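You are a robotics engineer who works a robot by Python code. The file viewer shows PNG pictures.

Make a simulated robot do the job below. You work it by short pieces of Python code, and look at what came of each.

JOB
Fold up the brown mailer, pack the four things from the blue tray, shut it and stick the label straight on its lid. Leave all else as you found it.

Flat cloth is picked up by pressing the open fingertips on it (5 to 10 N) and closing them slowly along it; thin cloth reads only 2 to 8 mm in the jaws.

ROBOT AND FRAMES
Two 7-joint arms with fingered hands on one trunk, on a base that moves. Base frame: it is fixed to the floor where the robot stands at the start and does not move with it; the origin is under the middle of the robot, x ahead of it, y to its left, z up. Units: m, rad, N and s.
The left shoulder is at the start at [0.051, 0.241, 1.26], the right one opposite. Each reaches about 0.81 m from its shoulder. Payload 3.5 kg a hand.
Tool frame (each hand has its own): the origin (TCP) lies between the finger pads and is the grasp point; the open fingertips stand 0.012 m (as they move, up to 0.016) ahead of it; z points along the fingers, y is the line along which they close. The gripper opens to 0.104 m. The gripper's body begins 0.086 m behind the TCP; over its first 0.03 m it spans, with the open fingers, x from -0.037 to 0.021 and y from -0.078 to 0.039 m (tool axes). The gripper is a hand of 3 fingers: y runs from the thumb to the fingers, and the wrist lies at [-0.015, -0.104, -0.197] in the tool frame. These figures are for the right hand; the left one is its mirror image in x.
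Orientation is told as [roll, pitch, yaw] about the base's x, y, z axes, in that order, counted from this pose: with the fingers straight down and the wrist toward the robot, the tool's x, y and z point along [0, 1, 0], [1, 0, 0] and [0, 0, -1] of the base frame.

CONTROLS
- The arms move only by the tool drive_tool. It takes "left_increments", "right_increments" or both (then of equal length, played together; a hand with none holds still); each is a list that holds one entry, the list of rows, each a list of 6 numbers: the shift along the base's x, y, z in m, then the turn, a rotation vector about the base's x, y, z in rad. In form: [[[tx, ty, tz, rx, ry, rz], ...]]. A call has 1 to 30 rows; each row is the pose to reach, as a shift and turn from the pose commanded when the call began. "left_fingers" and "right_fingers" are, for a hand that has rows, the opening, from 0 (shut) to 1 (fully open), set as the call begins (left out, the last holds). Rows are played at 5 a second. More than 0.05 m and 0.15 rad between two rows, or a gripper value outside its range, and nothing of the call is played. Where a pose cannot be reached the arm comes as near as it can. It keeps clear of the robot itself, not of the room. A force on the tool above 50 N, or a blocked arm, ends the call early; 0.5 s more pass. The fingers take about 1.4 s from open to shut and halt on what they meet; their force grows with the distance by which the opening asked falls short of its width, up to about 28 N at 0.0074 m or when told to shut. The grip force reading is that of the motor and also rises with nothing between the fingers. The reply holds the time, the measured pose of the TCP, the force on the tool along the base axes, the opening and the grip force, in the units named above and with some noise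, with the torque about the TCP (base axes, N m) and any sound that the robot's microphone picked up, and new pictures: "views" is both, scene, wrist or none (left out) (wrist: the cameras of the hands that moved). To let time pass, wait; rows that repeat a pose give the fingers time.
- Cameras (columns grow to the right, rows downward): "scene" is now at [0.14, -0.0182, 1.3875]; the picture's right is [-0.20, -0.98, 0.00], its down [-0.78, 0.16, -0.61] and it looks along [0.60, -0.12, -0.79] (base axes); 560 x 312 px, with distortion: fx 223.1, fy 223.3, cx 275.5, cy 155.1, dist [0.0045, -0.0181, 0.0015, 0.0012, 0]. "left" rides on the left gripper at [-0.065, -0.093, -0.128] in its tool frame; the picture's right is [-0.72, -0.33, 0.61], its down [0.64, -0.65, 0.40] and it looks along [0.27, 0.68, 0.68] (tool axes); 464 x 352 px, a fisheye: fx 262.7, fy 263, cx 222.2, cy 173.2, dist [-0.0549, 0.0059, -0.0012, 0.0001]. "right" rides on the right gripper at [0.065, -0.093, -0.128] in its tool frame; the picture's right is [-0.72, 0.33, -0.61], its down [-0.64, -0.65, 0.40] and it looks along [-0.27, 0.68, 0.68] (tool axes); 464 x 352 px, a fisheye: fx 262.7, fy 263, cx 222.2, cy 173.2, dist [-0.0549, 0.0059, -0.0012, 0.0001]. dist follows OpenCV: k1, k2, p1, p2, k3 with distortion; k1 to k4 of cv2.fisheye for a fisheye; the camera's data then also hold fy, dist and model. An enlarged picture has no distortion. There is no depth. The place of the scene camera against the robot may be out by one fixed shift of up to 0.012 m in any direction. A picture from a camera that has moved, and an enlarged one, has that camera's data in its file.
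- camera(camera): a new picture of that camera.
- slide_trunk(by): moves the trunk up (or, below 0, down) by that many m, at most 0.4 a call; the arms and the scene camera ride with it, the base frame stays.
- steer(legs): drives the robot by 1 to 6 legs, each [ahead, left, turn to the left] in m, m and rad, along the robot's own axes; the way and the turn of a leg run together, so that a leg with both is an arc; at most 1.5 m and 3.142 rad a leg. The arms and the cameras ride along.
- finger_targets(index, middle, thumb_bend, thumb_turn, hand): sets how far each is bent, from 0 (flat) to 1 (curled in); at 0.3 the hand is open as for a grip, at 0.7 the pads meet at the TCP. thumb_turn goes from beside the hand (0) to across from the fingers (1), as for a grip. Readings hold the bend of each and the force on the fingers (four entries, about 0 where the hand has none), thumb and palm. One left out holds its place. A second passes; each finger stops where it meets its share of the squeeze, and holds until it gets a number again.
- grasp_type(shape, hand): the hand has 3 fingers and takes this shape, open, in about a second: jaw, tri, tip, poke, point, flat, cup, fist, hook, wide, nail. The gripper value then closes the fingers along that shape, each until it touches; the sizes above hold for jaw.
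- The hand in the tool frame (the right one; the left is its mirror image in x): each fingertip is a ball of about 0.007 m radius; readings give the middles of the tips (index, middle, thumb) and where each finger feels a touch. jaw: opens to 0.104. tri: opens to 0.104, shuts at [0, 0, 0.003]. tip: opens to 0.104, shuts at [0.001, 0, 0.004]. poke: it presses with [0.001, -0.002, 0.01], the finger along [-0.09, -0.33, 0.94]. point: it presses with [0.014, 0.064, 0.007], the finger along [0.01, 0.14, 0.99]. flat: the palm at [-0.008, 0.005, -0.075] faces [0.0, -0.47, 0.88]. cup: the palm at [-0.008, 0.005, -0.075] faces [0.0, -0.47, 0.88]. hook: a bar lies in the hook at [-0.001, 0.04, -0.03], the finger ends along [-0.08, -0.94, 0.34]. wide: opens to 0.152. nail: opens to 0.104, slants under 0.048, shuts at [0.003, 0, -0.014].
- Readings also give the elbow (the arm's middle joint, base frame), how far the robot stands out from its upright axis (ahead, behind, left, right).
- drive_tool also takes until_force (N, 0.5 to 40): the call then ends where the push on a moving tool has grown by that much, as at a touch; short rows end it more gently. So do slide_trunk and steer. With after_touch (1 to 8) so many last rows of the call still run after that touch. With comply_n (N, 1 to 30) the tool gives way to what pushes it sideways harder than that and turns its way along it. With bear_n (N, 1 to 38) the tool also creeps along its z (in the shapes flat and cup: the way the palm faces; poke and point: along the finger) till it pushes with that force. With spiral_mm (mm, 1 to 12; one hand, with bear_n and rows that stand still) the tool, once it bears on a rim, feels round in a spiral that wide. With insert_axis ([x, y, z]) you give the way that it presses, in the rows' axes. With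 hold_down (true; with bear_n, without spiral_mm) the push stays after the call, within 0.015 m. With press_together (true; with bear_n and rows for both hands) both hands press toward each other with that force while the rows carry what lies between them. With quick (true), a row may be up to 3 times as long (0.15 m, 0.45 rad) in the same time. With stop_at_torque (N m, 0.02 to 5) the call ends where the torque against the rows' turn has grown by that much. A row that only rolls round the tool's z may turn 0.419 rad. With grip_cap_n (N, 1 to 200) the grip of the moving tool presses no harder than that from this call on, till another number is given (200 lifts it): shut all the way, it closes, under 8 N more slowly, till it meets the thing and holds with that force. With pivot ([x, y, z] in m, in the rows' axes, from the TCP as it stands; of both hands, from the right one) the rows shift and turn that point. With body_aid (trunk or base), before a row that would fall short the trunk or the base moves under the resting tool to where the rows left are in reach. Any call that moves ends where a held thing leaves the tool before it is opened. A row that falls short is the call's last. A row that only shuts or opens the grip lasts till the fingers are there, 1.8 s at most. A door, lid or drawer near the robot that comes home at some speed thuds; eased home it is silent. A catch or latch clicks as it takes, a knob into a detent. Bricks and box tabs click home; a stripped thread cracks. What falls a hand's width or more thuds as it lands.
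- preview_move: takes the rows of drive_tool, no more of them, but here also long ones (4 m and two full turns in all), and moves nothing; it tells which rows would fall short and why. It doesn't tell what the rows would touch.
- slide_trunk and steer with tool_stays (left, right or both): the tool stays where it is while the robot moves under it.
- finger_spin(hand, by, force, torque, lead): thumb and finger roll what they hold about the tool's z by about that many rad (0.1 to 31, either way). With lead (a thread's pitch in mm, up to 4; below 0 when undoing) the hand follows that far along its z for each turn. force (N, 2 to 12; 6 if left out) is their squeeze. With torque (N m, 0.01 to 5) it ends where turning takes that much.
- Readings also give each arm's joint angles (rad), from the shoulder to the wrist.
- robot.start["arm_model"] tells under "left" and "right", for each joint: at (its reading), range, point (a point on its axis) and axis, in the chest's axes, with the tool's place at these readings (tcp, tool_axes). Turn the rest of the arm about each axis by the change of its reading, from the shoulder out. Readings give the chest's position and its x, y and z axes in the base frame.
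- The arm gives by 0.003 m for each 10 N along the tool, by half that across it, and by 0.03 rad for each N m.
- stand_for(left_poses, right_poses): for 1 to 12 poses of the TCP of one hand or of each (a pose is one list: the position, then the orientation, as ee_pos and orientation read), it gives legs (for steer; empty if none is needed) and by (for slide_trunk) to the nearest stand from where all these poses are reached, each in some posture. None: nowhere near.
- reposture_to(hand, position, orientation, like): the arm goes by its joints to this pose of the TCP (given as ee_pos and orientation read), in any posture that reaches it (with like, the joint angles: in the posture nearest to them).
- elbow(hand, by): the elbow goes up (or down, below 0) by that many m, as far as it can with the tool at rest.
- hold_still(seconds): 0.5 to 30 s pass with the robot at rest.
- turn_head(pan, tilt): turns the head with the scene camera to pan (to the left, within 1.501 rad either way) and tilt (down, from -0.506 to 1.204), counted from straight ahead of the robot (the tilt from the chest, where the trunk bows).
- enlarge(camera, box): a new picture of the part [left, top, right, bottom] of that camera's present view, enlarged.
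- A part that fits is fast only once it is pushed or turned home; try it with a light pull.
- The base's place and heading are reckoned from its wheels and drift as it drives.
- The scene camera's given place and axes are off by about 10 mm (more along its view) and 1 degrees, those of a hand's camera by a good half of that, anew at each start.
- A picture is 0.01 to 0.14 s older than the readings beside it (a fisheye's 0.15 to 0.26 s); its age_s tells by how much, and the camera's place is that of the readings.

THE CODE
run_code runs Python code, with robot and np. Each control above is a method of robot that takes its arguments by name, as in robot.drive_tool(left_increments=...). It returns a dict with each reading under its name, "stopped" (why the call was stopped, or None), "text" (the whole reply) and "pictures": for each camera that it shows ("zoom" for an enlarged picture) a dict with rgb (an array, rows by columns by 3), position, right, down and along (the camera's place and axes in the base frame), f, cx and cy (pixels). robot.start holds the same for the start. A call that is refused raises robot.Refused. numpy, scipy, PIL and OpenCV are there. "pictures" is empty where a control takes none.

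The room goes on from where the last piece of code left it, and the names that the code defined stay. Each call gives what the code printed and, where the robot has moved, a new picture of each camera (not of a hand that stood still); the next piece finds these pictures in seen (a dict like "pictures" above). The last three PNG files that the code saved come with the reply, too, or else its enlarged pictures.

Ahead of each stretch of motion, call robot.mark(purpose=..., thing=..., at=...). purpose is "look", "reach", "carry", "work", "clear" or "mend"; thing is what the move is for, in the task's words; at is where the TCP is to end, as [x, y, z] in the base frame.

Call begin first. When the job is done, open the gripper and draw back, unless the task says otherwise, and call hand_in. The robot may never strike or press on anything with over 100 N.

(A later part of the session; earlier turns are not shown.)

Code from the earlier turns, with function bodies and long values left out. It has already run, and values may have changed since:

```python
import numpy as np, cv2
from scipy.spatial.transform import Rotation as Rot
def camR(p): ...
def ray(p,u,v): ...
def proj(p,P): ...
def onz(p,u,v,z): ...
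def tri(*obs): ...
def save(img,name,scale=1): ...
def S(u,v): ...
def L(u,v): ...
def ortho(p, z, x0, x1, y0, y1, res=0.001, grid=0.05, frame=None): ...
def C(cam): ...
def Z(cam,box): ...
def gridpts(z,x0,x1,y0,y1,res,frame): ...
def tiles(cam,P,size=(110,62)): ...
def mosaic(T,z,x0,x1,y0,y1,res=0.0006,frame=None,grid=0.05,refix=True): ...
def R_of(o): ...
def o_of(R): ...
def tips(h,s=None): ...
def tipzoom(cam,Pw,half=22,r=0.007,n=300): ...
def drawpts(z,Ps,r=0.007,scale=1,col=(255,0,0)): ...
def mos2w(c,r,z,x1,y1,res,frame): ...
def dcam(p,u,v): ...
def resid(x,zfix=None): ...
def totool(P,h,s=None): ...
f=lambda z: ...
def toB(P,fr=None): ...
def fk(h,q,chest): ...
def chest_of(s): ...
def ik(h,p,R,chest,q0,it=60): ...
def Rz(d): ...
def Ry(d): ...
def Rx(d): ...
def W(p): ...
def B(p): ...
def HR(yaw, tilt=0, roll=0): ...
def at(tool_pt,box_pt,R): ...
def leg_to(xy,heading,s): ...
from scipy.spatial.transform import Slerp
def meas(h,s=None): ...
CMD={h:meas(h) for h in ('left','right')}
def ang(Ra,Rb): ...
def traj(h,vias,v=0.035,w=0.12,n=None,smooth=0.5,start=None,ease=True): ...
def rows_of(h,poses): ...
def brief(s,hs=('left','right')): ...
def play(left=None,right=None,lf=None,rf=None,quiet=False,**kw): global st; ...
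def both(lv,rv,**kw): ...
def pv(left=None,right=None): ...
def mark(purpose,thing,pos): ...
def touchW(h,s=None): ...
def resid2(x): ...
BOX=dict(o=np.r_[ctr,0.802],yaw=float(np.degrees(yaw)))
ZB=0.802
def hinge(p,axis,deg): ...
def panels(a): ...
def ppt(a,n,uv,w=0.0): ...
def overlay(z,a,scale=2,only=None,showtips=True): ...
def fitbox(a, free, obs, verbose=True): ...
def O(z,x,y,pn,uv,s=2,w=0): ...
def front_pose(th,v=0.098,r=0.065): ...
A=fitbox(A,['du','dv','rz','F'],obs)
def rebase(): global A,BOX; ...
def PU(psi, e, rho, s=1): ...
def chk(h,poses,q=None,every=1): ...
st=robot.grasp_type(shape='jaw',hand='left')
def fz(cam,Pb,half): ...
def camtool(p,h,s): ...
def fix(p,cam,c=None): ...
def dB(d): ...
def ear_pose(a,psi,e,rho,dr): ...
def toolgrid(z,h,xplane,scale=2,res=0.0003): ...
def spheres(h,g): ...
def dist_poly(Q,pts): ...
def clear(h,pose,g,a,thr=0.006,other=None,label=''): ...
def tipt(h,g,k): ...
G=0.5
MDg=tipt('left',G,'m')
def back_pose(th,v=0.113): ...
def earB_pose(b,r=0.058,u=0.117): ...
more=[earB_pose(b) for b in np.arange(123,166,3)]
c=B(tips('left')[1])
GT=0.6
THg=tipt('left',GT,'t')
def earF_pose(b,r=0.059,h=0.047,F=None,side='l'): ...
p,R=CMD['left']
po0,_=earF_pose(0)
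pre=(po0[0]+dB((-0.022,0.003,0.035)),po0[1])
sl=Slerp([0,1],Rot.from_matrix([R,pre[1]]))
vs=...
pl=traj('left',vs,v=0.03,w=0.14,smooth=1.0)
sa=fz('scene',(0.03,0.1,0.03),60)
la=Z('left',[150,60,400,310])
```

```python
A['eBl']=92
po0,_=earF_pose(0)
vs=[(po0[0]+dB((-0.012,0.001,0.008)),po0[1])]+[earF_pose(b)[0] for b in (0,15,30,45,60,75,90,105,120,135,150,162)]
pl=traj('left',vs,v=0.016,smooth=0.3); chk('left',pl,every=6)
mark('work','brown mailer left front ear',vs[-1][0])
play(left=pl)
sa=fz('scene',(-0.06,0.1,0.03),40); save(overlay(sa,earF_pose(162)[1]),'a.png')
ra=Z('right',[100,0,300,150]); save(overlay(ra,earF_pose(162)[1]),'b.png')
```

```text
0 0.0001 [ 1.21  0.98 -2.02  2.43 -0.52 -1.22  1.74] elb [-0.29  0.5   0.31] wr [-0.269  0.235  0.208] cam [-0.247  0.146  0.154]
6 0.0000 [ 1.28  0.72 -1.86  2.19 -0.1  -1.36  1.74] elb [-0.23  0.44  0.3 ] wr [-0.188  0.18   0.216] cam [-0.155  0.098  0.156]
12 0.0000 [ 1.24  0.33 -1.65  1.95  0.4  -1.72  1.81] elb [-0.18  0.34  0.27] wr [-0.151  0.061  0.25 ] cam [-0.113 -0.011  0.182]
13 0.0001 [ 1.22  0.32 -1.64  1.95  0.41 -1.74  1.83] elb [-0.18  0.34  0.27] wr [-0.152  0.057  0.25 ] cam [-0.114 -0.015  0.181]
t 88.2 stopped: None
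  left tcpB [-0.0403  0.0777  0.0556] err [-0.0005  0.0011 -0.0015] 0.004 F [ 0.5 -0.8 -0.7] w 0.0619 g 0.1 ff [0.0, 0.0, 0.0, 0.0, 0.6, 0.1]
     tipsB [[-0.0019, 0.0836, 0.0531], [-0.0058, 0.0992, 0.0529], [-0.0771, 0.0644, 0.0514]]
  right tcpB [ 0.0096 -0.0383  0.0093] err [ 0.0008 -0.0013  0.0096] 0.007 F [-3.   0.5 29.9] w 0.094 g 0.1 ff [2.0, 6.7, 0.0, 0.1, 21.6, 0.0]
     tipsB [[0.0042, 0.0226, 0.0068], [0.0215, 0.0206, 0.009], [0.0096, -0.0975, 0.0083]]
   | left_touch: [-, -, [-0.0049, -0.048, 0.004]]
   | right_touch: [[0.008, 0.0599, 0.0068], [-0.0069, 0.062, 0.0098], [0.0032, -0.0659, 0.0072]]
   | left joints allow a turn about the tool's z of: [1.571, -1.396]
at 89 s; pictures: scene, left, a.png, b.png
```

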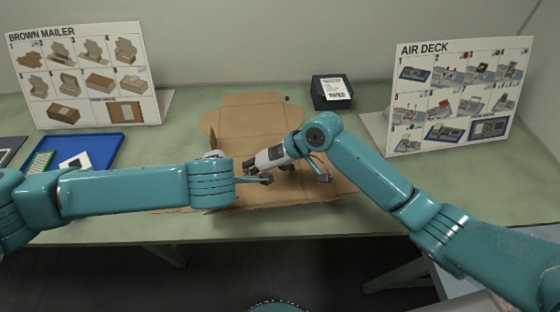

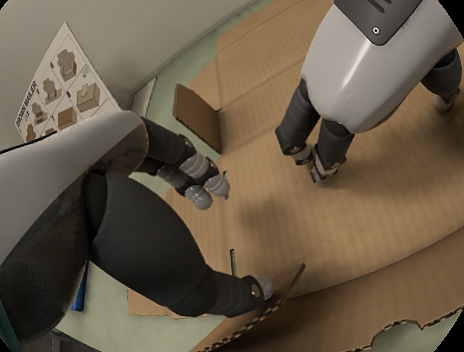

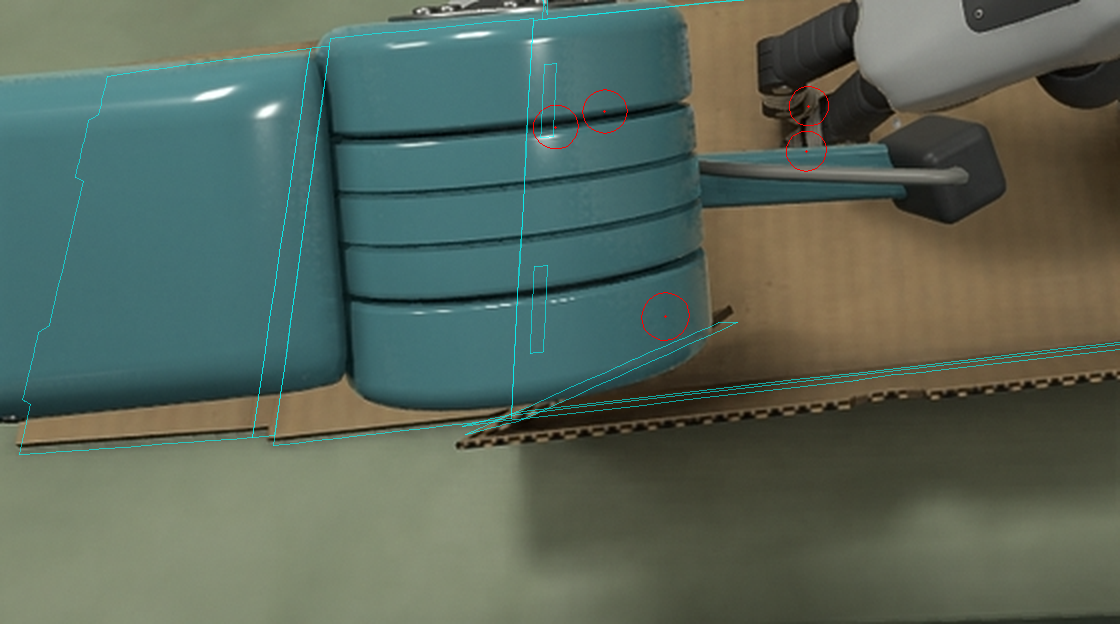

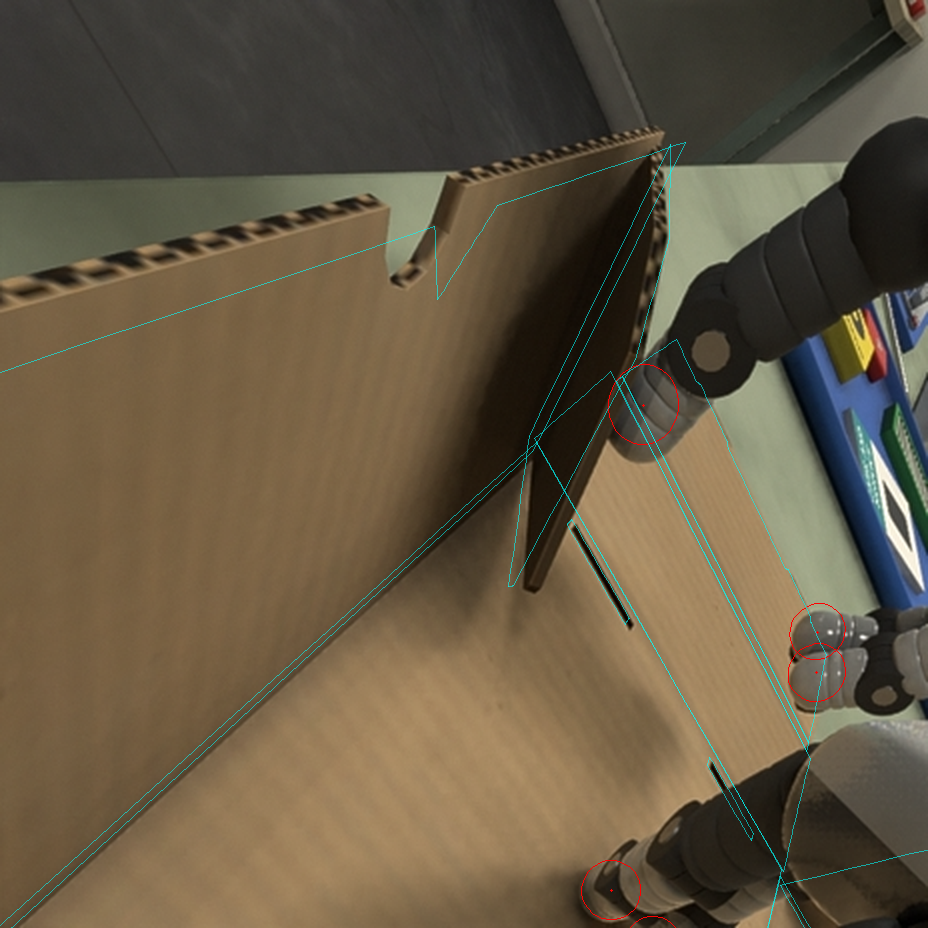

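```python
A.update(eFl=84,F=69)
GP=0.42
def handle_pose(th,s=0.054,h=0.044):
    R=HR(-90,0,np.interp(th,[0,92],[13,36]))
    return at((0,0,0.003),ppt({**A,'B':th,'eBl':90},'eBl',(0.079+h,0.1205+s),-0.0015),R),R
for th in (0,30,60,80,92):
    po=handle_pose(th); clear('left',po,0.02,{**A,'B':th,'eBl':90},other=('right',meas('right'),1.0),label=(th,B(po[0]).round(3)),thr=0.008)
p,R=CMD['left']; g0=handle_pose(0); pre=(g0[0]-g0[1][:,2]*0.045,g0[1])
sl=Slerp([0,1],Rot.from_matrix([R,pre[1]]))
vs=[(p+dB((0.006,0.003,0.05)),sl(0.08).as_matrix()),(W((0.02,0.11,0.125)),sl(0.5).as_matrix()),(pre[0]+dB((-0.015,0,0.015)),sl(0.93).as_matrix()),pre]
pl=traj('left',vs,v=0.028,w=0.14,smooth=0.8)
for po in pl[2::2]: clear('left',po,GT,A,other=('right',meas('right'),1.0),thr=0.008)
chk('left',pl+[handle_pose(t) for t in (0,30,60,92)],every=4); r=pv(left=pl)
if 'every row' in r['text']:
    mark('reach','brown mailer left back ear',g0[0]); play(left=pl,lf=GP)
    sa=fz('scene',(0.03,0.1,0.03),60); save(overlay(sa,A),'a.png')
    la=Z('left',[120,60,380,330]); save(overlay(la,A),'b.png')
```

```text
(0, array([0.122, 0.119, 0.056])) {'m_tip|eBl': 0, 't_tip|eBl': 0, 'i_tip|eBl': 0, 'i_dist|eBl': 1, 't_dist|eBl': 2, 'm_dist|eBl': 3}
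(30, array([0.089, 0.119, 0.07 ])) {'m_tip|eBl': 0, 't_tip|eBl': 0, 'i_tip|eBl': 0, 'i_dist|eBl': 1, 't_dist|eBl': 2, 'm_dist|eBl': 3}
(60, array([0.053, 0.119, 0.066])) {'m_tip|eBl': 0, 't_tip|eBl': 0, 'i_tip|eBl': 0, 'i_dist|eBl': 1, 't_dist|eBl': 2, 'm_dist|eBl': 3}
(80, array([0.032, 0.119, 0.054])) {'m_tip|eBl': 0, 't_tip|eBl': 0, 'i_tip|eBl': 0, 'i_dist|eBl': 1, 't_dist|eBl': 2, 'm_dist|eBl': 3}
(92, array([0.022, 0.119, 0.043])) {'m_tip|eBl': 0, 't_tip|eBl': 0, 'i_tip|eBl': 0, 'i_dist|eBl': 1, 't_dist|eBl': 2, 'm_dist|eBl': 3}
 {}
 {}
 {}
 {}
 {}
 {}
 {}
0 0.0000 [ 1.24  0.34 -1.62  1.98  0.42 -1.73  1.79] elb [-0.18  0.34  0.28] wr [-0.152  0.062  0.261] cam [-0.117 -0.011  0.192]
4 0.0000 [ 1.4   0.52 -1.62  2.06  0.53 -1.4   1.36] elb [-0.18  0.39  0.33] wr [-0.128  0.118  0.304] cam [-0.125  0.041  0.231]
8 0.0000 [ 1.53  0.65 -1.69  1.91  0.81 -0.87  0.7 ] elb [-0.19  0.43  0.36] wr [-0.07   0.18   0.312] cam [-0.102  0.116  0.234]
12 0.0000 [ 1.62  0.56 -1.78  1.5   1.66 -0.61 -0.52] elb [-0.18  0.4   0.38] wr [0.019 0.215 0.309] cam [-0.037  0.18   0.226]
16 0.0002 [ 1.41  0.31 -1.59  0.88  2.02 -0.89 -1.41] elb [-0.16  0.33  0.32] wr [0.092 0.223 0.251] cam [0.03  0.212 0.166]
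19 0.0000 [ 1.34  0.73 -1.77  1.81  0.78 -0.39 -0.37] elb [-0.22  0.44  0.32] wr [-0.082  0.223  0.212] cam [-0.106  0.212  0.109]
PREVIEW 16 rows: every row is in reach
left fingertips at the last pose, as now bent (base frame): [[0.774, 0.064, 0.896], [0.79, 0.069, 0.9], [0.753, 0.138, 0.899]]
t 94.5 stopped: None
  left tcpB [0.1119 0.1189 0.0985] err [-0.0003  0.0002 -0.001 ] 0.009 F [-0.1 -1.  -0.4] w 0.0434 g 0.0 ff [0.0, 0.0, 0.0, 0.0, 0.1, 0.1]
     tipsB [[0.1068, 0.0896, 0.0933], [0.1233, 0.0897, 0.0978], [0.1128, 0.1487, 0.0958]]
  right tcpB [ 0.0096 -0.0383  0.0093] err [ 0.0008 -0.0013  0.0096] 0.009 F [-2.5  1.3 31. ] w 0.094 g 0.2 ff [2.1, 6.3, 0.1, 0.0, 22.0, 0.1]
     tipsB [[0.0052, 0.022, 0.0071], [0.0215, 0.0206, 0.0089], [0.01, -0.0977, 0.0089]]
   | right_touch: [[0.0081, 0.0604, 0.0062], [-0.0072, 0.0622, 0.0107], [0.0027, -0.0664, 0.0075]]
   | left joints allow a turn about the tool's z of: [0.524, -0.349]
at 95 s; pictures: scene, left, a.png, b.png
```

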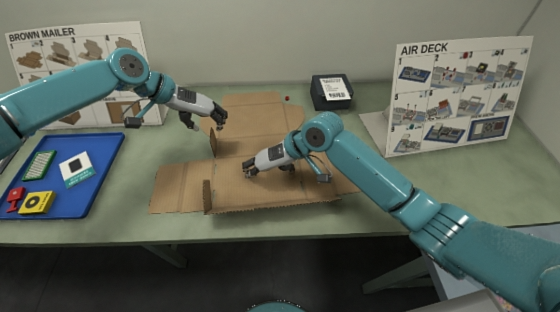

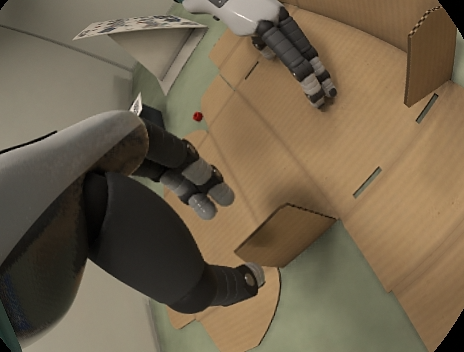

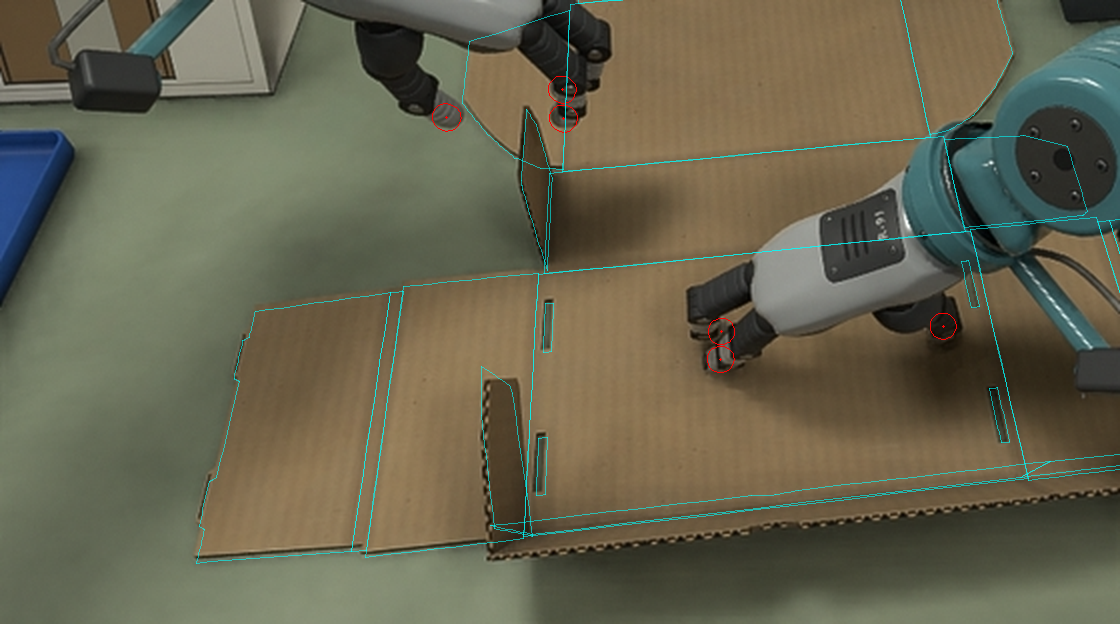

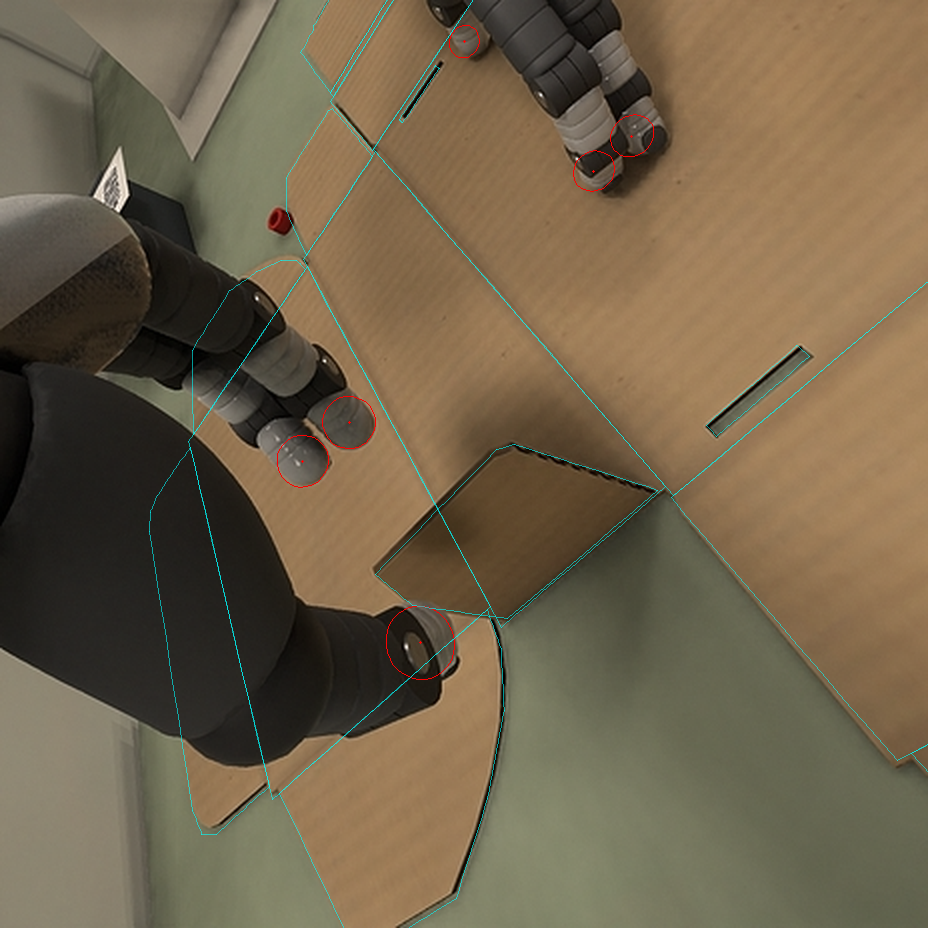

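```python
A.update(F=58,eFl=86)
g0=handle_pose(0)
play(left=traj('left',[g0],v=0.016),lf=0.2,quiet=True)
play(left=[g0]*2,lf=0.0,grip_cap_n=14)
pl=[handle_pose(t) for t in (3,9,17,26,36,46,56,65,73,79,82)]
mark('work','brown mailer back wall',handle_pose(90)[0])
r=pv(left=pl)
if 'every row' in r['text'] and st['left_gripper_width']<0.008:
    play(left=pl)
    A['B']=82; A['eBl']=90
    sa=fz('scene',(0.03,0.05,0.08),90); save(overlay(sa,A),'a.png')
    la=Z('left',[120,30,400,330]); save(overlay(la,A),'b.png')
```

```text
t 100.2 stopped: None
  left tcpB [0.1248 0.1183 0.0552] err [ 0.0025 -0.0004 -0.0004] 0.004 F [ 1.8 -0.9  0.1] w 0.0011 g 14.6 ff [10.4, 2.6, 0.0, 0.1, 12.4, 0.0]
     tipsB [[0.1186, 0.1136, 0.0491], [0.1358, 0.1121, 0.0555], [0.1246, 0.127, 0.0535]]
  right tcpB [ 0.0096 -0.0383  0.0093] err [ 0.0008 -0.0013  0.0096] 0.008 F [-3.2  0.2 30.5] w 0.094 g 0.1 ff [2.1, 6.5, 0.0, 0.0, 21.9, 0.0]
     tipsB [[0.0053, 0.022, 0.0071], [0.0217, 0.0206, 0.0089], [0.0099, -0.0977, 0.0089]]
   | left_touch: [[-0.0082, 0.0001, 0.0048], [0.0113, -0.0008, 0.0026], [-0.0008, -0.0039, 0.0025]]
   | right_touch: [[0.0084, 0.0604, 0.0072], [-0.0071, 0.0615, 0.0109], [0.0025, -0.0656, 0.0068]]
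   | left joints allow a turn about the tool's z of: [0.349, -0.349]
PREVIEW 11 rows: every row is in reach
left fingertips at the last pose, as now bent (base frame): [[0.686, 0.067, 0.847], [0.7, 0.071, 0.859], [0.686, 0.08, 0.852]]
t 102.8 stopped: None
  left tcpB [0.0329 0.1181 0.0554] err [ 0.0029 -0.0006  0.0031] 0.010 F [2.8 0.  4.3] w 0.0018 g 14.1 ff [9.7, 3.9, 0.0, 0.0, 13.9, 0.1]
     tipsB [[0.0292, 0.1132, 0.0481], [0.0424, 0.1126, 0.0598], [0.0352, 0.126, 0.054]]
  right tcpB [ 0.0067 -0.0367  0.0095] err [-0.0021  0.0003  0.0098] 0.009 F [-4.8 -0.8 27.9] w 0.0941 g 0.1 ff [1.9, 5.8, 0.0, 0.0, 21.0, 0.0]
     tipsB [[0.002, 0.0245, 0.0072], [0.018, 0.0223, 0.0093], [0.0077, -0.0961, 0.0089]]
   | left_touch: [[-0.0071, -0.0001, 0.0043], [0.0099, -0.0003, 0.0018], [0.0002, -0.0029, 0.0021]]
   | right_touch: [[0.007, 0.0604, 0.0076], [-0.0067, 0.0618, 0.0119], [0.0017, -0.0657, 0.0067]]
   | left joints allow a turn about the tool's z of: [3.665, -2.094]
at 103 s; pictures: scene, left, a.png, b.png
```

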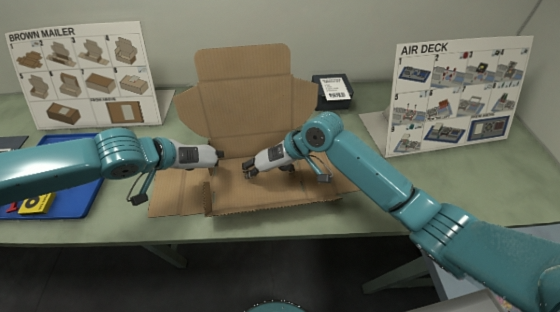

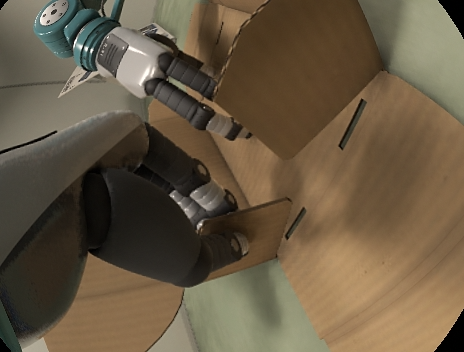

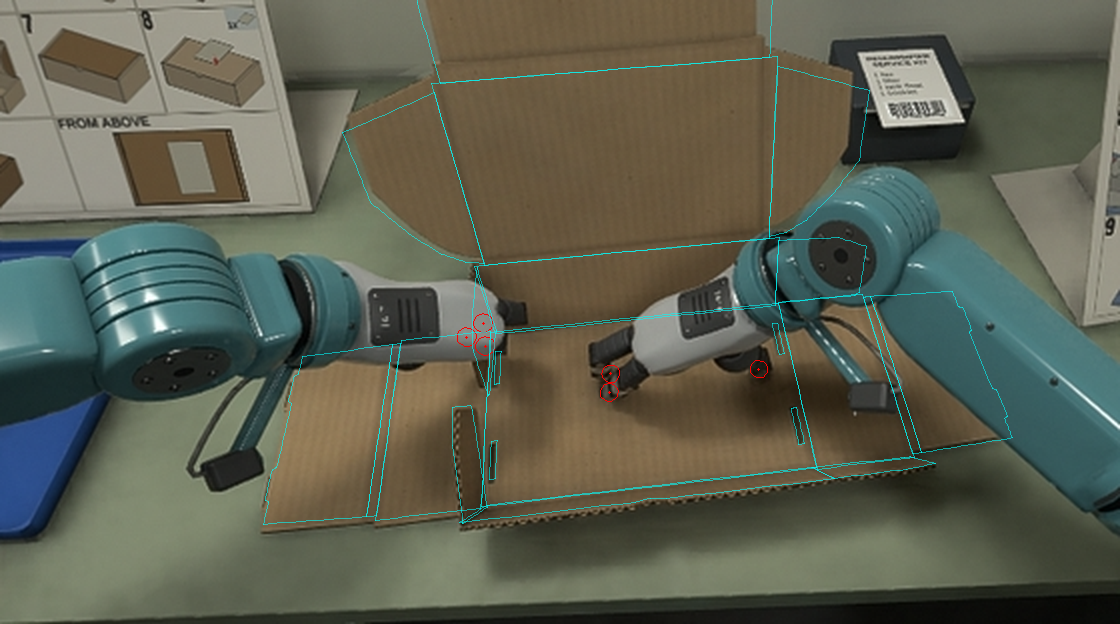

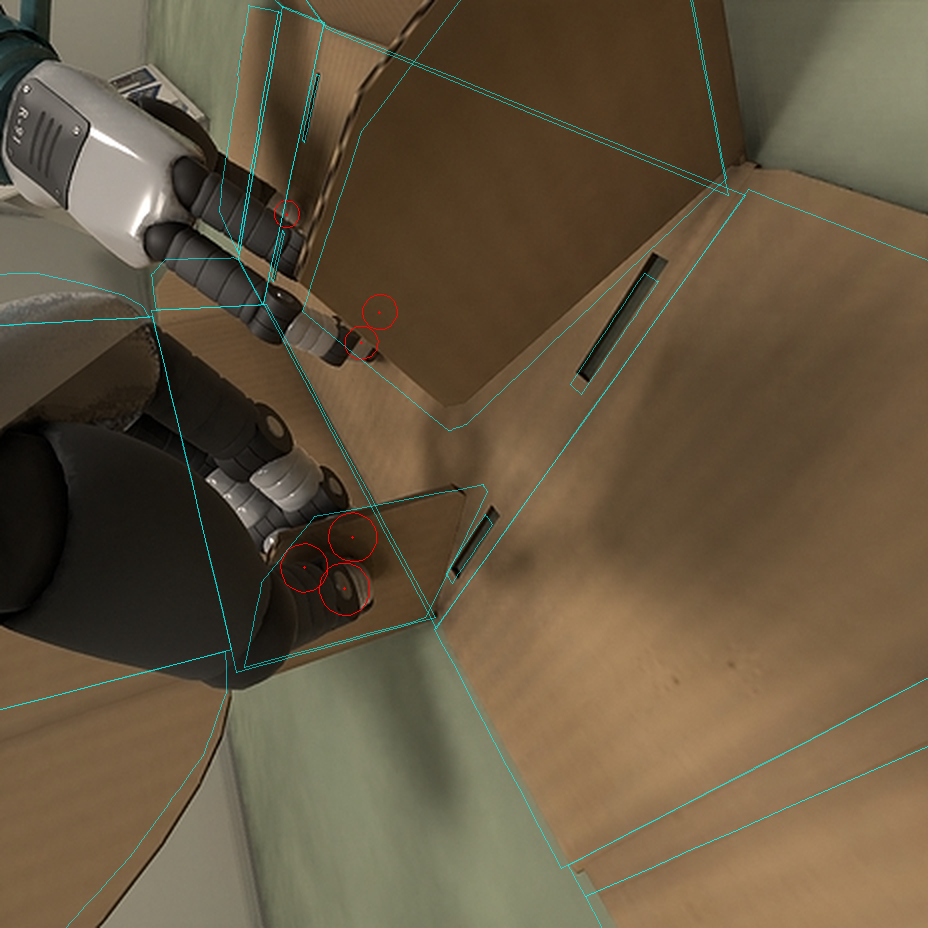

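```python
FRB=lambda:(BOX['o'][:2],np.radians(BOX['yaw']))
P,_=gridpts(ZB,-0.24,0.1,-0.5,0.4,0.02,FRB())
Ts=tiles('scene',P)
save(mosaic(Ts,ZB-0.003,-0.26,0.22,-0.55,0.45,0.0008,FRB()),'a.png')
obs=[O(sa,263,532,'Il',(-.073,.278)),O(sa,797,428,'base',(-.042,-.1168)),O(sa,1010,438,'Ir',(-.073,-.278)),O(sa,494,463,'base',(-.042,.1168)),O(la,621,318,'base',(-.042,.1168)),O(la,476,542,'base',(.042,.1168)),O(sa,436,66,'L',(.3085,.1125)),O(sa,763,38,'L',(.3085,-.1125)),O(sa,482,264,'L',(.155,.1125)),O(sa,461,527,'F',(-.154,.1205))]
A=fitbox(A,['du','dv','rz','B','L','F'],obs)
```

```text
{'du': -0.0029, 'dv': -0.0012, 'rz': 0.7189, 'B': 77.1949, 'L': -7.2044, 'F': 59.0481} res mm [0.9 0.8 1.8 1.7 1.1 1.1 0.6 0.8 0.6 0.3]
at 106 s; pictures: a.png
```

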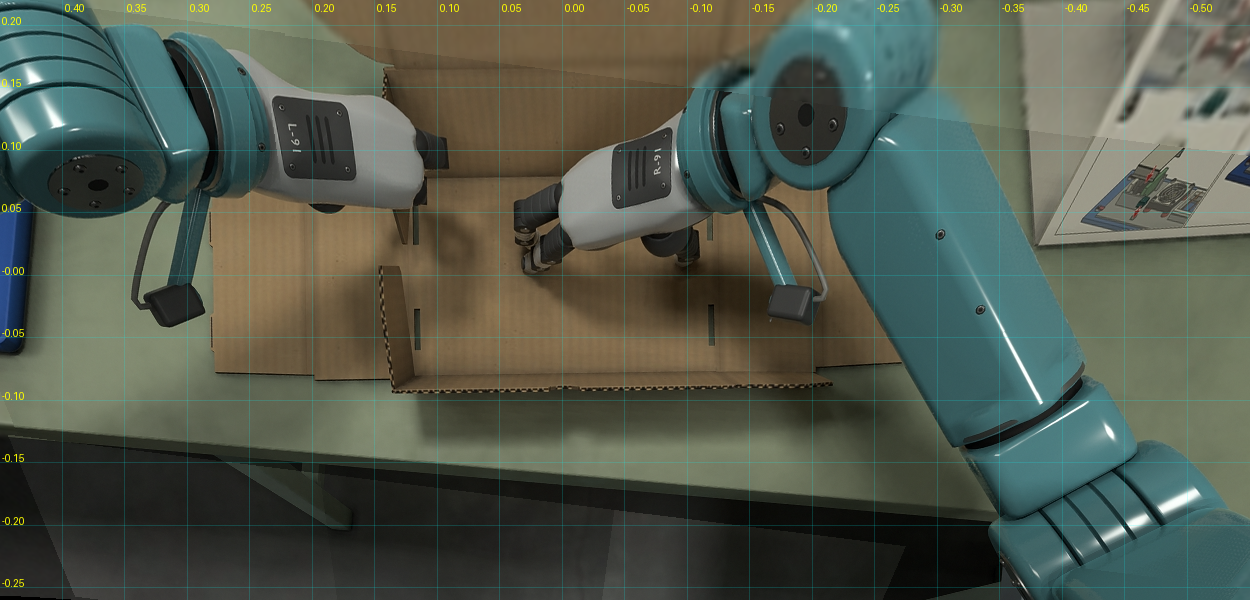

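```python
A0=dict(A); rebase(); print(BOX)
relL=(B(CMD['left'][0]),Rz(BOX['yaw']).T@CMD['left'][1]); relR=(B(CMD['right'][0]),Rz(BOX['yaw']).T@CMD['right'][1])
D=np.array([-0.1065,0.032,0]); DZ=-5.7
def moved(rel,k,extra=np.zeros(3)):
    Rk=Rz(DZ*k); return W(D*k+Rk@(rel[0]+extra)),Rz(BOX['yaw'])@Rk@rel[1]
ks=[0,0]+list(0.5-0.5*np.cos(np.pi*np.arange(1,11)/10))
upL=np.array([-0.005,0,-0.0062])
pL=[moved(relL,k,upL*k) for k in ks]; pR=[moved(relR,k,np.array([0,0,0.006*min(1,(i+1)/2)])) for i,k in enumerate(ks)]
chk('left',pL,every=20); chk('right',pR,every=20); r=pv(left=pL,right=pR)
if 'every row' in r['text']:
    mark('carry','brown mailer to the table edge',pR[-1][0])
    play(left=pL,right=pR)
    BOX=dict(o=W(D),yaw=BOX['yaw']+DZ); A['B']=84
    sa=Z('scene',[110,60,390,280]); save(overlay(sa,A),'a.png')
    la=Z('left',[120,30,400,330]); save(overlay(la,A),'b.png')
```

```text
{'o': array([ 0.6983, -0.0508,  0.802 ]), 'yaw': 20.865670954655492}
0 0.0001 [ 1.38  0.7  -1.78  1.77  0.97 -0.41 -0.49] elb [-0.2   0.44  0.33] wr [-0.061  0.225  0.225] cam [-0.089  0.214  0.123]
11 0.0000 [ 1.27  0.95 -1.78  2.11  0.77 -0.43 -0.47] elb [-0.26  0.5   0.32] wr [-0.149  0.263  0.219] cam [-0.179  0.254  0.117]
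0 0.0001 [ 0.54  0.36 -0.61  1.67  0.89 -1.2  -0.98] elb [-0.25 -0.31  0.15] wr [-0.03  -0.142  0.195] cam [-0.088 -0.128  0.107]
11 0.0000 [ 0.26  0.36 -0.69  2.08  0.54 -1.24 -0.65] elb [-0.33 -0.31  0.13] wr [-0.151 -0.106  0.198] cam [-0.207 -0.087  0.11 ]
PREVIEW 12 rows: every row is in reach
left fingertips at the last pose, as now bent (base frame): [[0.584, 0.059, 0.842], [0.597, 0.061, 0.852], [0.584, 0.071, 0.845]]
right fingertips at the last pose, as now bent (base frame): [[0.586, -0.037, 0.799], [0.603, -0.034, 0.801], [0.621, -0.151, 0.8]]
t 111.0 stopped: None
  left tcpB [-0.0625  0.1473  0.0488] err [ 0.0029 -0.0006  0.0027] 0.010 F [ 0.6 -0.   5. ] w 0.0 g 14.7 ff [9.9, 3.4, 0.0, 0.0, 13.2, 0.0]
     tipsB [[-0.065, 0.1427, 0.0426], [-0.0524, 0.1405, 0.053], [-0.0603, 0.1546, 0.0458]]
  right tcpB [-0.0968 -0.0087  0.0088] err [ 0.002  -0.0038  0.0031] 0.013 F [ 5.8 -4.2 19.9] w 0.0937 g 0.1 ff [2.0, 6.6, 0.0, 0.0, 10.7, 0.1]
     tipsB [[-0.096, 0.0512, 0.0069], [-0.0787, 0.0478, 0.0091], [-0.0987, -0.0665, 0.0094]]
   | left_touch: [[-0.0051, 0.0012, 0.0038], [0.0103, 0.0012, 0.0029], [0.0002, -0.0027, 0.0035]]
   | right_touch: [[0.008, 0.0596, 0.0081], [-0.0072, 0.0612, 0.0118], [-0.0012, -0.0645, 0.0074]]
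   | left joints allow a turn about the tool's z of: [3.84, -2.269]
   | right joints allow a turn about the tool's z of: [0.873, -4.014]
at 111 s; pictures: scene, right, left, a.png, b.png
```

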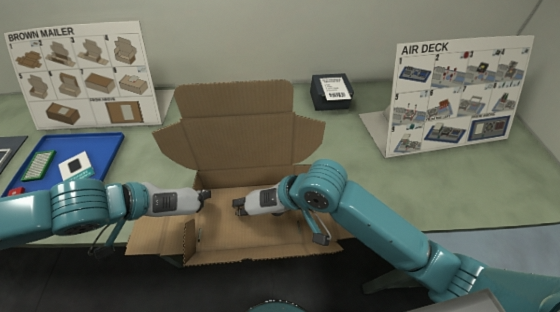

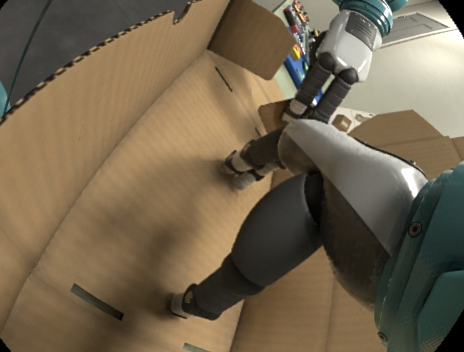

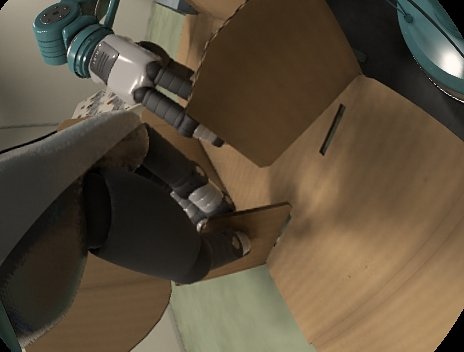

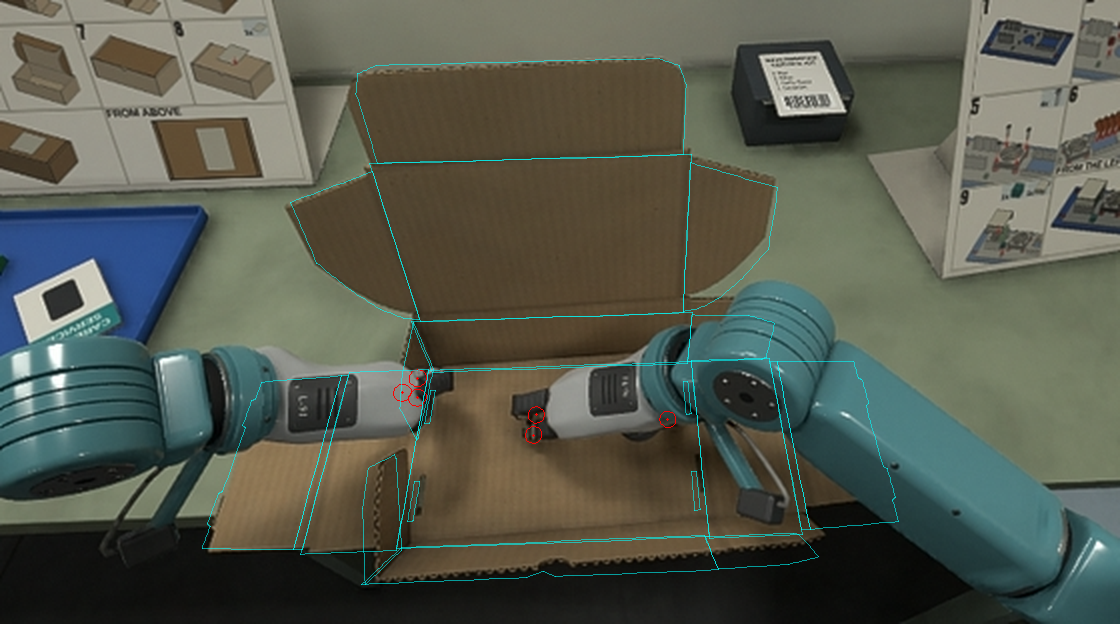

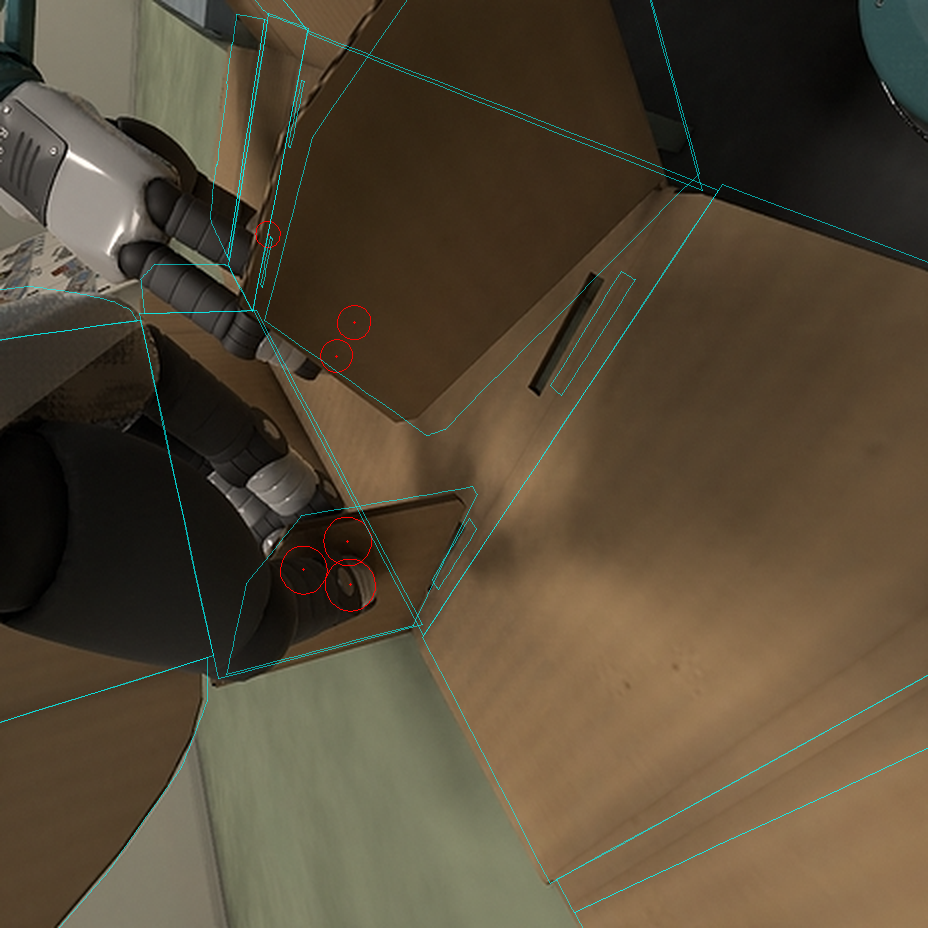

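```python
obs=[O(sa,210,543,'Il',(-.073,.278)),O(sa,418,496,'base',(-.042,.1168)),O(la,566,334,'base',(-.042,.1168)),O(sa,366,166,'L',(.3085,.1125)),O(sa,688,148,'L',(.3085,-.1125)),O(sa,416,318,'L',(.155,.1125)),O(sa,686,299,'L',(.155,-.1125)),O(sa,371,583,'F',(-.154,.1205)),O(sa,556,563,'F',(-.1436,0)),O(sa,822,535,'eFr',(-.1365,-.1947))]
A=fitbox(A,['du','dv','rz','B','L','F'],obs); rebase()
p,R=CMD['left']; m=B(meas('left')[0]); print(m)
d=np.radians(92-A['B']); rel=np.array([m[0]-0.079,m[2]])
new=np.array([rel[0]*np.cos(d)-rel[1]*np.sin(d),rel[0]*np.sin(d)+rel[1]*np.cos(d)]); dl=np.array([new[0]-rel[0],0,new[1]-rel[1]]); print(dl)
RL_=HR(-90,0,38); sl=Slerp([0,1],Rot.from_matrix([R,RL_]))
mark('work','brown mailer: hold the back wall upright',p+dB(dl))
pl=[(p+dB(dl*k),sl(k).as_matrix()) for k in (0.25,0.5,0.75,1)]+[(p+dB(dl+[0,0,-0.0012*i]),RL_) for i in (1,2,3)]
play(left=pl,lf=0.0,grip_cap_n=200,until_force=14)
A['B']=91
sa=Z('scene',[110,60,390,280]); save(overlay(sa,A),'a.png')
la=Z('left',[170,130,350,310]); save(overlay(la,A),'b.png')
```

```text
{'du': 0.0095, 'dv': -0.0026, 'rz': 2.0285, 'B': 84.9332, 'L': -5.2796, 'F': 55.6579} res mm [4.1 2.  3.4 0.5 0.6 4.  4.5 1.8 2.  1.4]
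[0.0271 0.1208 0.0488]
[-0.0056  0.     -0.0068]
t 113.3 stopped: None
  left tcpB [0.0195 0.12   0.0394] err [ 0.0009 -0.0013  0.0037] 0.014 F [-1.1 -1.4  8.3] w 0.0 g 28.0 ff [17.3, 10.4, 0.0, 0.0, 26.9, 0.0]
     tipsB [[0.0181, 0.1152, 0.033], [0.0305, 0.1152, 0.0441], [0.0208, 0.1267, 0.0378]]
  right tcpB [ 0.002  -0.037   0.0098] err [ 0.0014 -0.0036  0.0041] 0.018 F [ 6.6 -1.3 18.2] w 0.0961 g 0.1 ff [1.7, 5.0, 0.0, 0.0, 12.4, 0.0]
     tipsB [[-0.0012, 0.0228, 0.0081], [0.0162, 0.0224, 0.0105], [0.0039, -0.0951, 0.0091]]
   | left_touch: [[-0.0051, 0.0009, 0.0046], [0.0127, 0.0012, 0.0029], [-0.0003, -0.0009, 0.0017]]
   | right_touch: [[0.0082, 0.0606, 0.008], [-0.0072, 0.0618, 0.0118], [-0.0011, -0.0653, 0.0071]]
   | left joints allow a turn about the tool's z of: [3.84, -1.92]
at 114 s; pictures: scene, left, a.png, b.png
```

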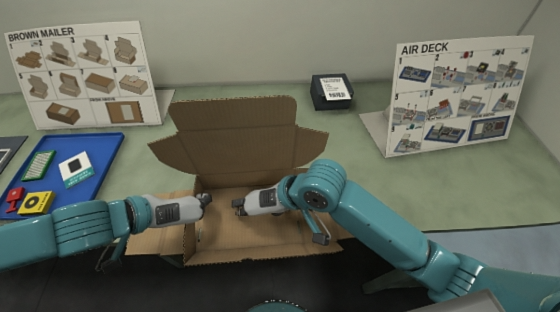

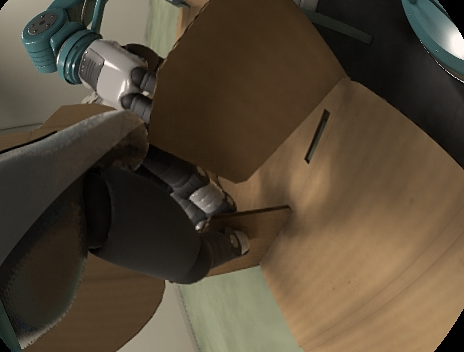

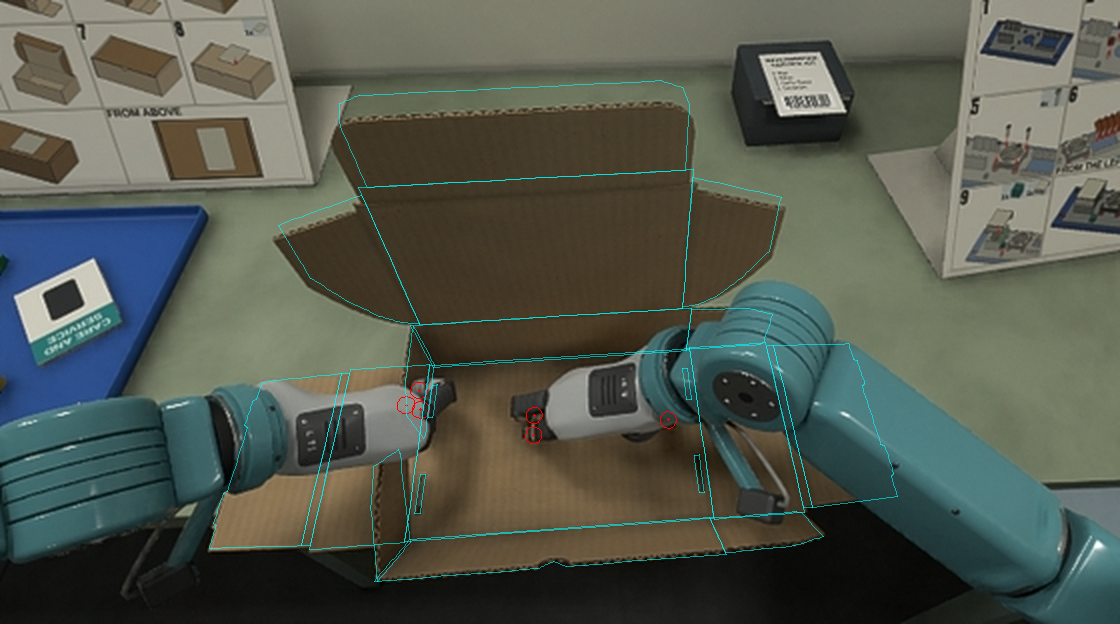

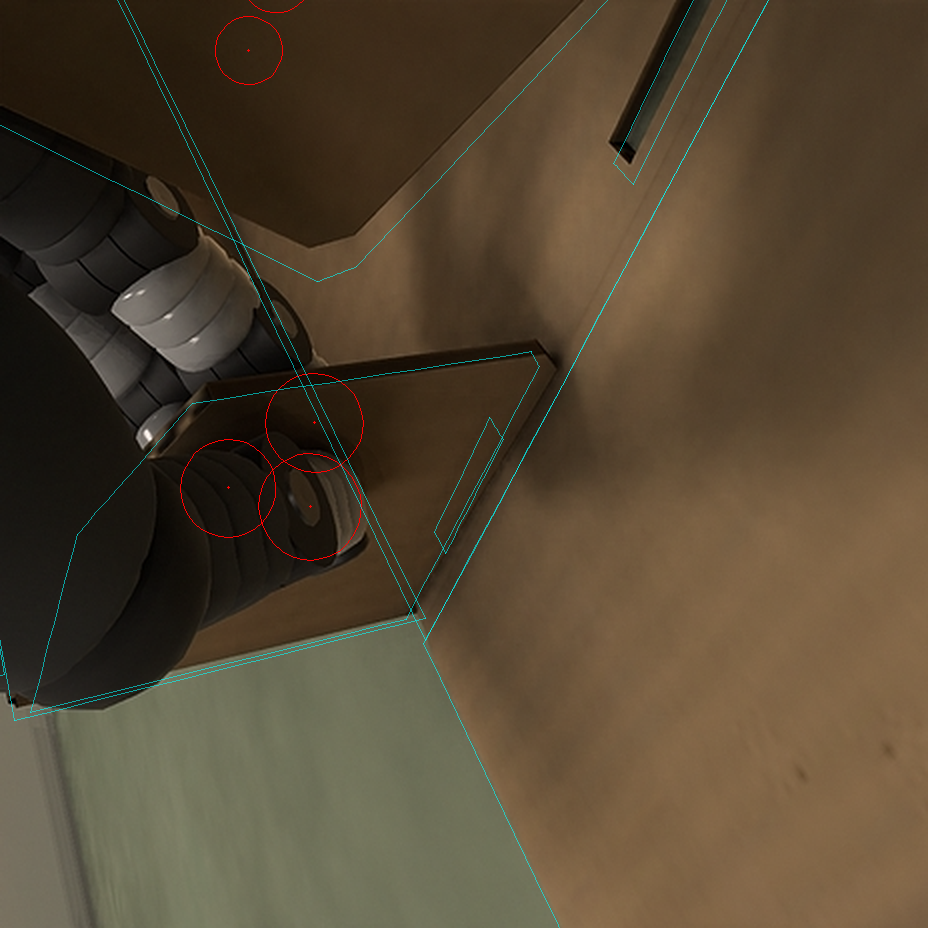

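```python
A.update(B=92,L=-2,F=56,eBl=89)
IXr=tipt('right',GT,'i'); LH=lambda:('left',meas('left'),0.0)
def earBr_pose(b,r=0.056,h=0.046):
    R=HR(np.interp(b,[0,90,165],[18,10,8]),np.interp(b,[0,45,100,165],[14,14,22,32]),0)
    a={**A,'eBr':b,'B':91}
    return (at(IXr,ppt(a,'eBr',(0.079+h,-(0.1205+r)),-0.0102),R),R),a
for b in (0,20,45,70,90,120,145,160):
    po,a=earBr_pose(b); clear('right',po,GT,a,other=LH(),label=(b,B(po[0]+po[1]@IXr).round(3)),thr=0.008)
po0,_=earBr_pose(0)
app=[(po0[0]+dB((-0.05,0.01,0.05)),po0[1]),(po0[0]+dB((-0.015,-0.01,0.042)),po0[1]),(po0[0]+dB((0.008,-0.01,0.03)),po0[1]),(po0[0]+dB((0.008,-0.003,0.008)),po0[1])]
for po in app: clear('right',po,GT,A,other=LH(),thr=0.012,label='app')
chk('right',traj('right',app)+[earBr_pose(b)[0] for b in (0,45,90,130,160)],every=4)
A2={**A,'eBr':88}
for b in (0,30,60,90,120,145,165):
    po,a=earF_pose(b,side='r',F=np.interp(b,[0,40,90,130,165],[66,68,62,57,54])); a['eBr']=88; clear('right',po,GT,a,other=LH(),label=(b,B(po[0]+po[1]@(THg*[-1,1,1])).round(3)),thr=0.008)
print(B(chest_of(st)[0]))
```

```text
(0, array([ 0.087, -0.176,  0.045])) {'i_mid|eBr': -7, 'i_dist|eBr': -5, 'i_tip|eBr': 0, 'm_tip|eBr': 6, 'm_dist|eBr': 8}
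(20, array([ 0.067, -0.176,  0.045])) {'i_mid|eBr': -6, 'i_dist|eBr': -5, 'i_tip|eBr': 0}
(45, array([ 0.045, -0.166,  0.044])) {'i_mid|eBr': -5, 'i_dist|eBr': -4, 'i_tip|eBr': 0}
(70, array([ 0.029, -0.148,  0.044])) {'i_dist|eBr': -2, 'i_mid|eBr': -2, 'i_tip|eBr': 0}
(90, array([ 0.022, -0.129,  0.044])) {'i_tip|eBr': 0, 'i_dist|eBr': 0, 'i_mid|eBr': 0}
(120, array([ 0.025, -0.1  ,  0.044])) {'i_tip|eBr': 0, 'i_dist|eBr': 1, 't_tip|base': 5, 'i_mid|eBr': 5, 't_tip|Or': 7, 't_tip|table': 8}
(145, array([ 0.039, -0.08 ,  0.044])) {'t_tip|base': 0, 'i_tip|eBr': 0, 'i_dist|eBr': 2, 't_tip|table': 3, 't_dist|base': 4, 'm_dist|eBr': 4, 'm_tip|eBr': 6, 'm_mid|eBr': 6, 't_dist|table': 7}
(160, array([ 0.051, -0.071,  0.044])) {'t_tip|base': -2, 'i_tip|eBr': 0, 'm_dist|eBr': 0, 't_tip|table': 1, 't_dist|base': 2, 'm_tip|eBr': 2, 'i_dist|eBr': 2, 'm_mid|eBr': 2, 't_dist|table': 5}
app {}
app {}
app {'i_prox|Wr': 4}
app {'i_dist|eBr': 4, 'i_mid|eBr': 5, 'i_prox|Wr': 6, 'i_tip|eBr': 9, 'palm|Wr': 10}
0 0.0000 [ 0.23  0.37 -0.66  2.11  0.51 -1.24 -0.61] elb [-0.22 -0.36  0.12] wr [-0.049 -0.146  0.201] cam [-0.106 -0.125  0.113]
4 0.0000 [-0.02  0.38 -0.43  2.34  0.33 -1.21 -0.29] elb [-0.28 -0.37  0.12] wr [-0.089 -0.199  0.22 ] cam [-0.131 -0.143  0.139]
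8 0.0014 [-0.21  0.3  -0.23  2.51  0.15 -1.23  0.  ] elb [-0.34 -0.36  0.12] wr [-0.121 -0.233  0.241] cam [-0.136 -0.154  0.172]
9 0.0108 [-0.19  0.41 -0.25  2.51  0.11 -1.21  0.22] elb [-0.33 -0.39  0.13] wr [-0.119 -0.24   0.242] cam [-0.134 -0.156  0.182]
10 0.0117 [-0.16  0.54 -0.28  2.51  0.08 -1.21  0.45] elb [-0.31 -0.42  0.15] wr [-0.115 -0.247  0.244] cam [-0.123 -0.161  0.187]
12 0.0000 [-0.09  0.56 -0.25  2.37  0.15 -1.12  0.43] elb [-0.29 -0.43  0.15] wr [-0.079 -0.261  0.227] cam [-0.077 -0.176  0.162]
16 0.0000 [-0.4   0.24 -0.45  2.4  -0.51 -0.93  0.56] elb [-0.4  -0.35  0.14] wr [-0.174 -0.185  0.181] cam [-0.153 -0.1    0.121]
18 0.0001 [-0.37  0.01 -0.51  2.16 -0.88 -0.67  0.71] elb [-0.4  -0.28  0.13] wr [-0.169 -0.123  0.142] cam [-0.135 -0.038  0.089]
(0, array([-0.106, -0.18 ,  0.038])) {'t_dist|eFr': 0, 't_tip|eFr': 0, 't_mid|eFr': 5}
(30, array([-0.077, -0.176,  0.05 ])) {'t_dist|eFr': 0, 't_tip|eFr': 0, 't_mid|eFr': 3}
(60, array([-0.056, -0.158,  0.061])) {'t_dist|eFr': -1, 't_tip|eFr': 0, 't_mid|eFr': 1}
(90, array([-0.049, -0.13 ,  0.068])) {'t_dist|eFr': -2, 't_tip|eFr': 0, 't_mid|eFr': 3}
(120, array([-0.056, -0.099,  0.068])) {'t_dist|eFr': 0, 't_tip|eFr': 0, 't_mid|eFr': 6}
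(145, array([-0.071, -0.077,  0.061])) {'t_tip|eFr': 0, 't_dist|eFr': 1}
(165, array([-0.087, -0.066,  0.051])) {'t_tip|eFr': 0, 't_dist|eFr': 2}
[-0.3322 -0.0363  0.4103]
at 114 s; pictures: none, as the robot has not moved
```

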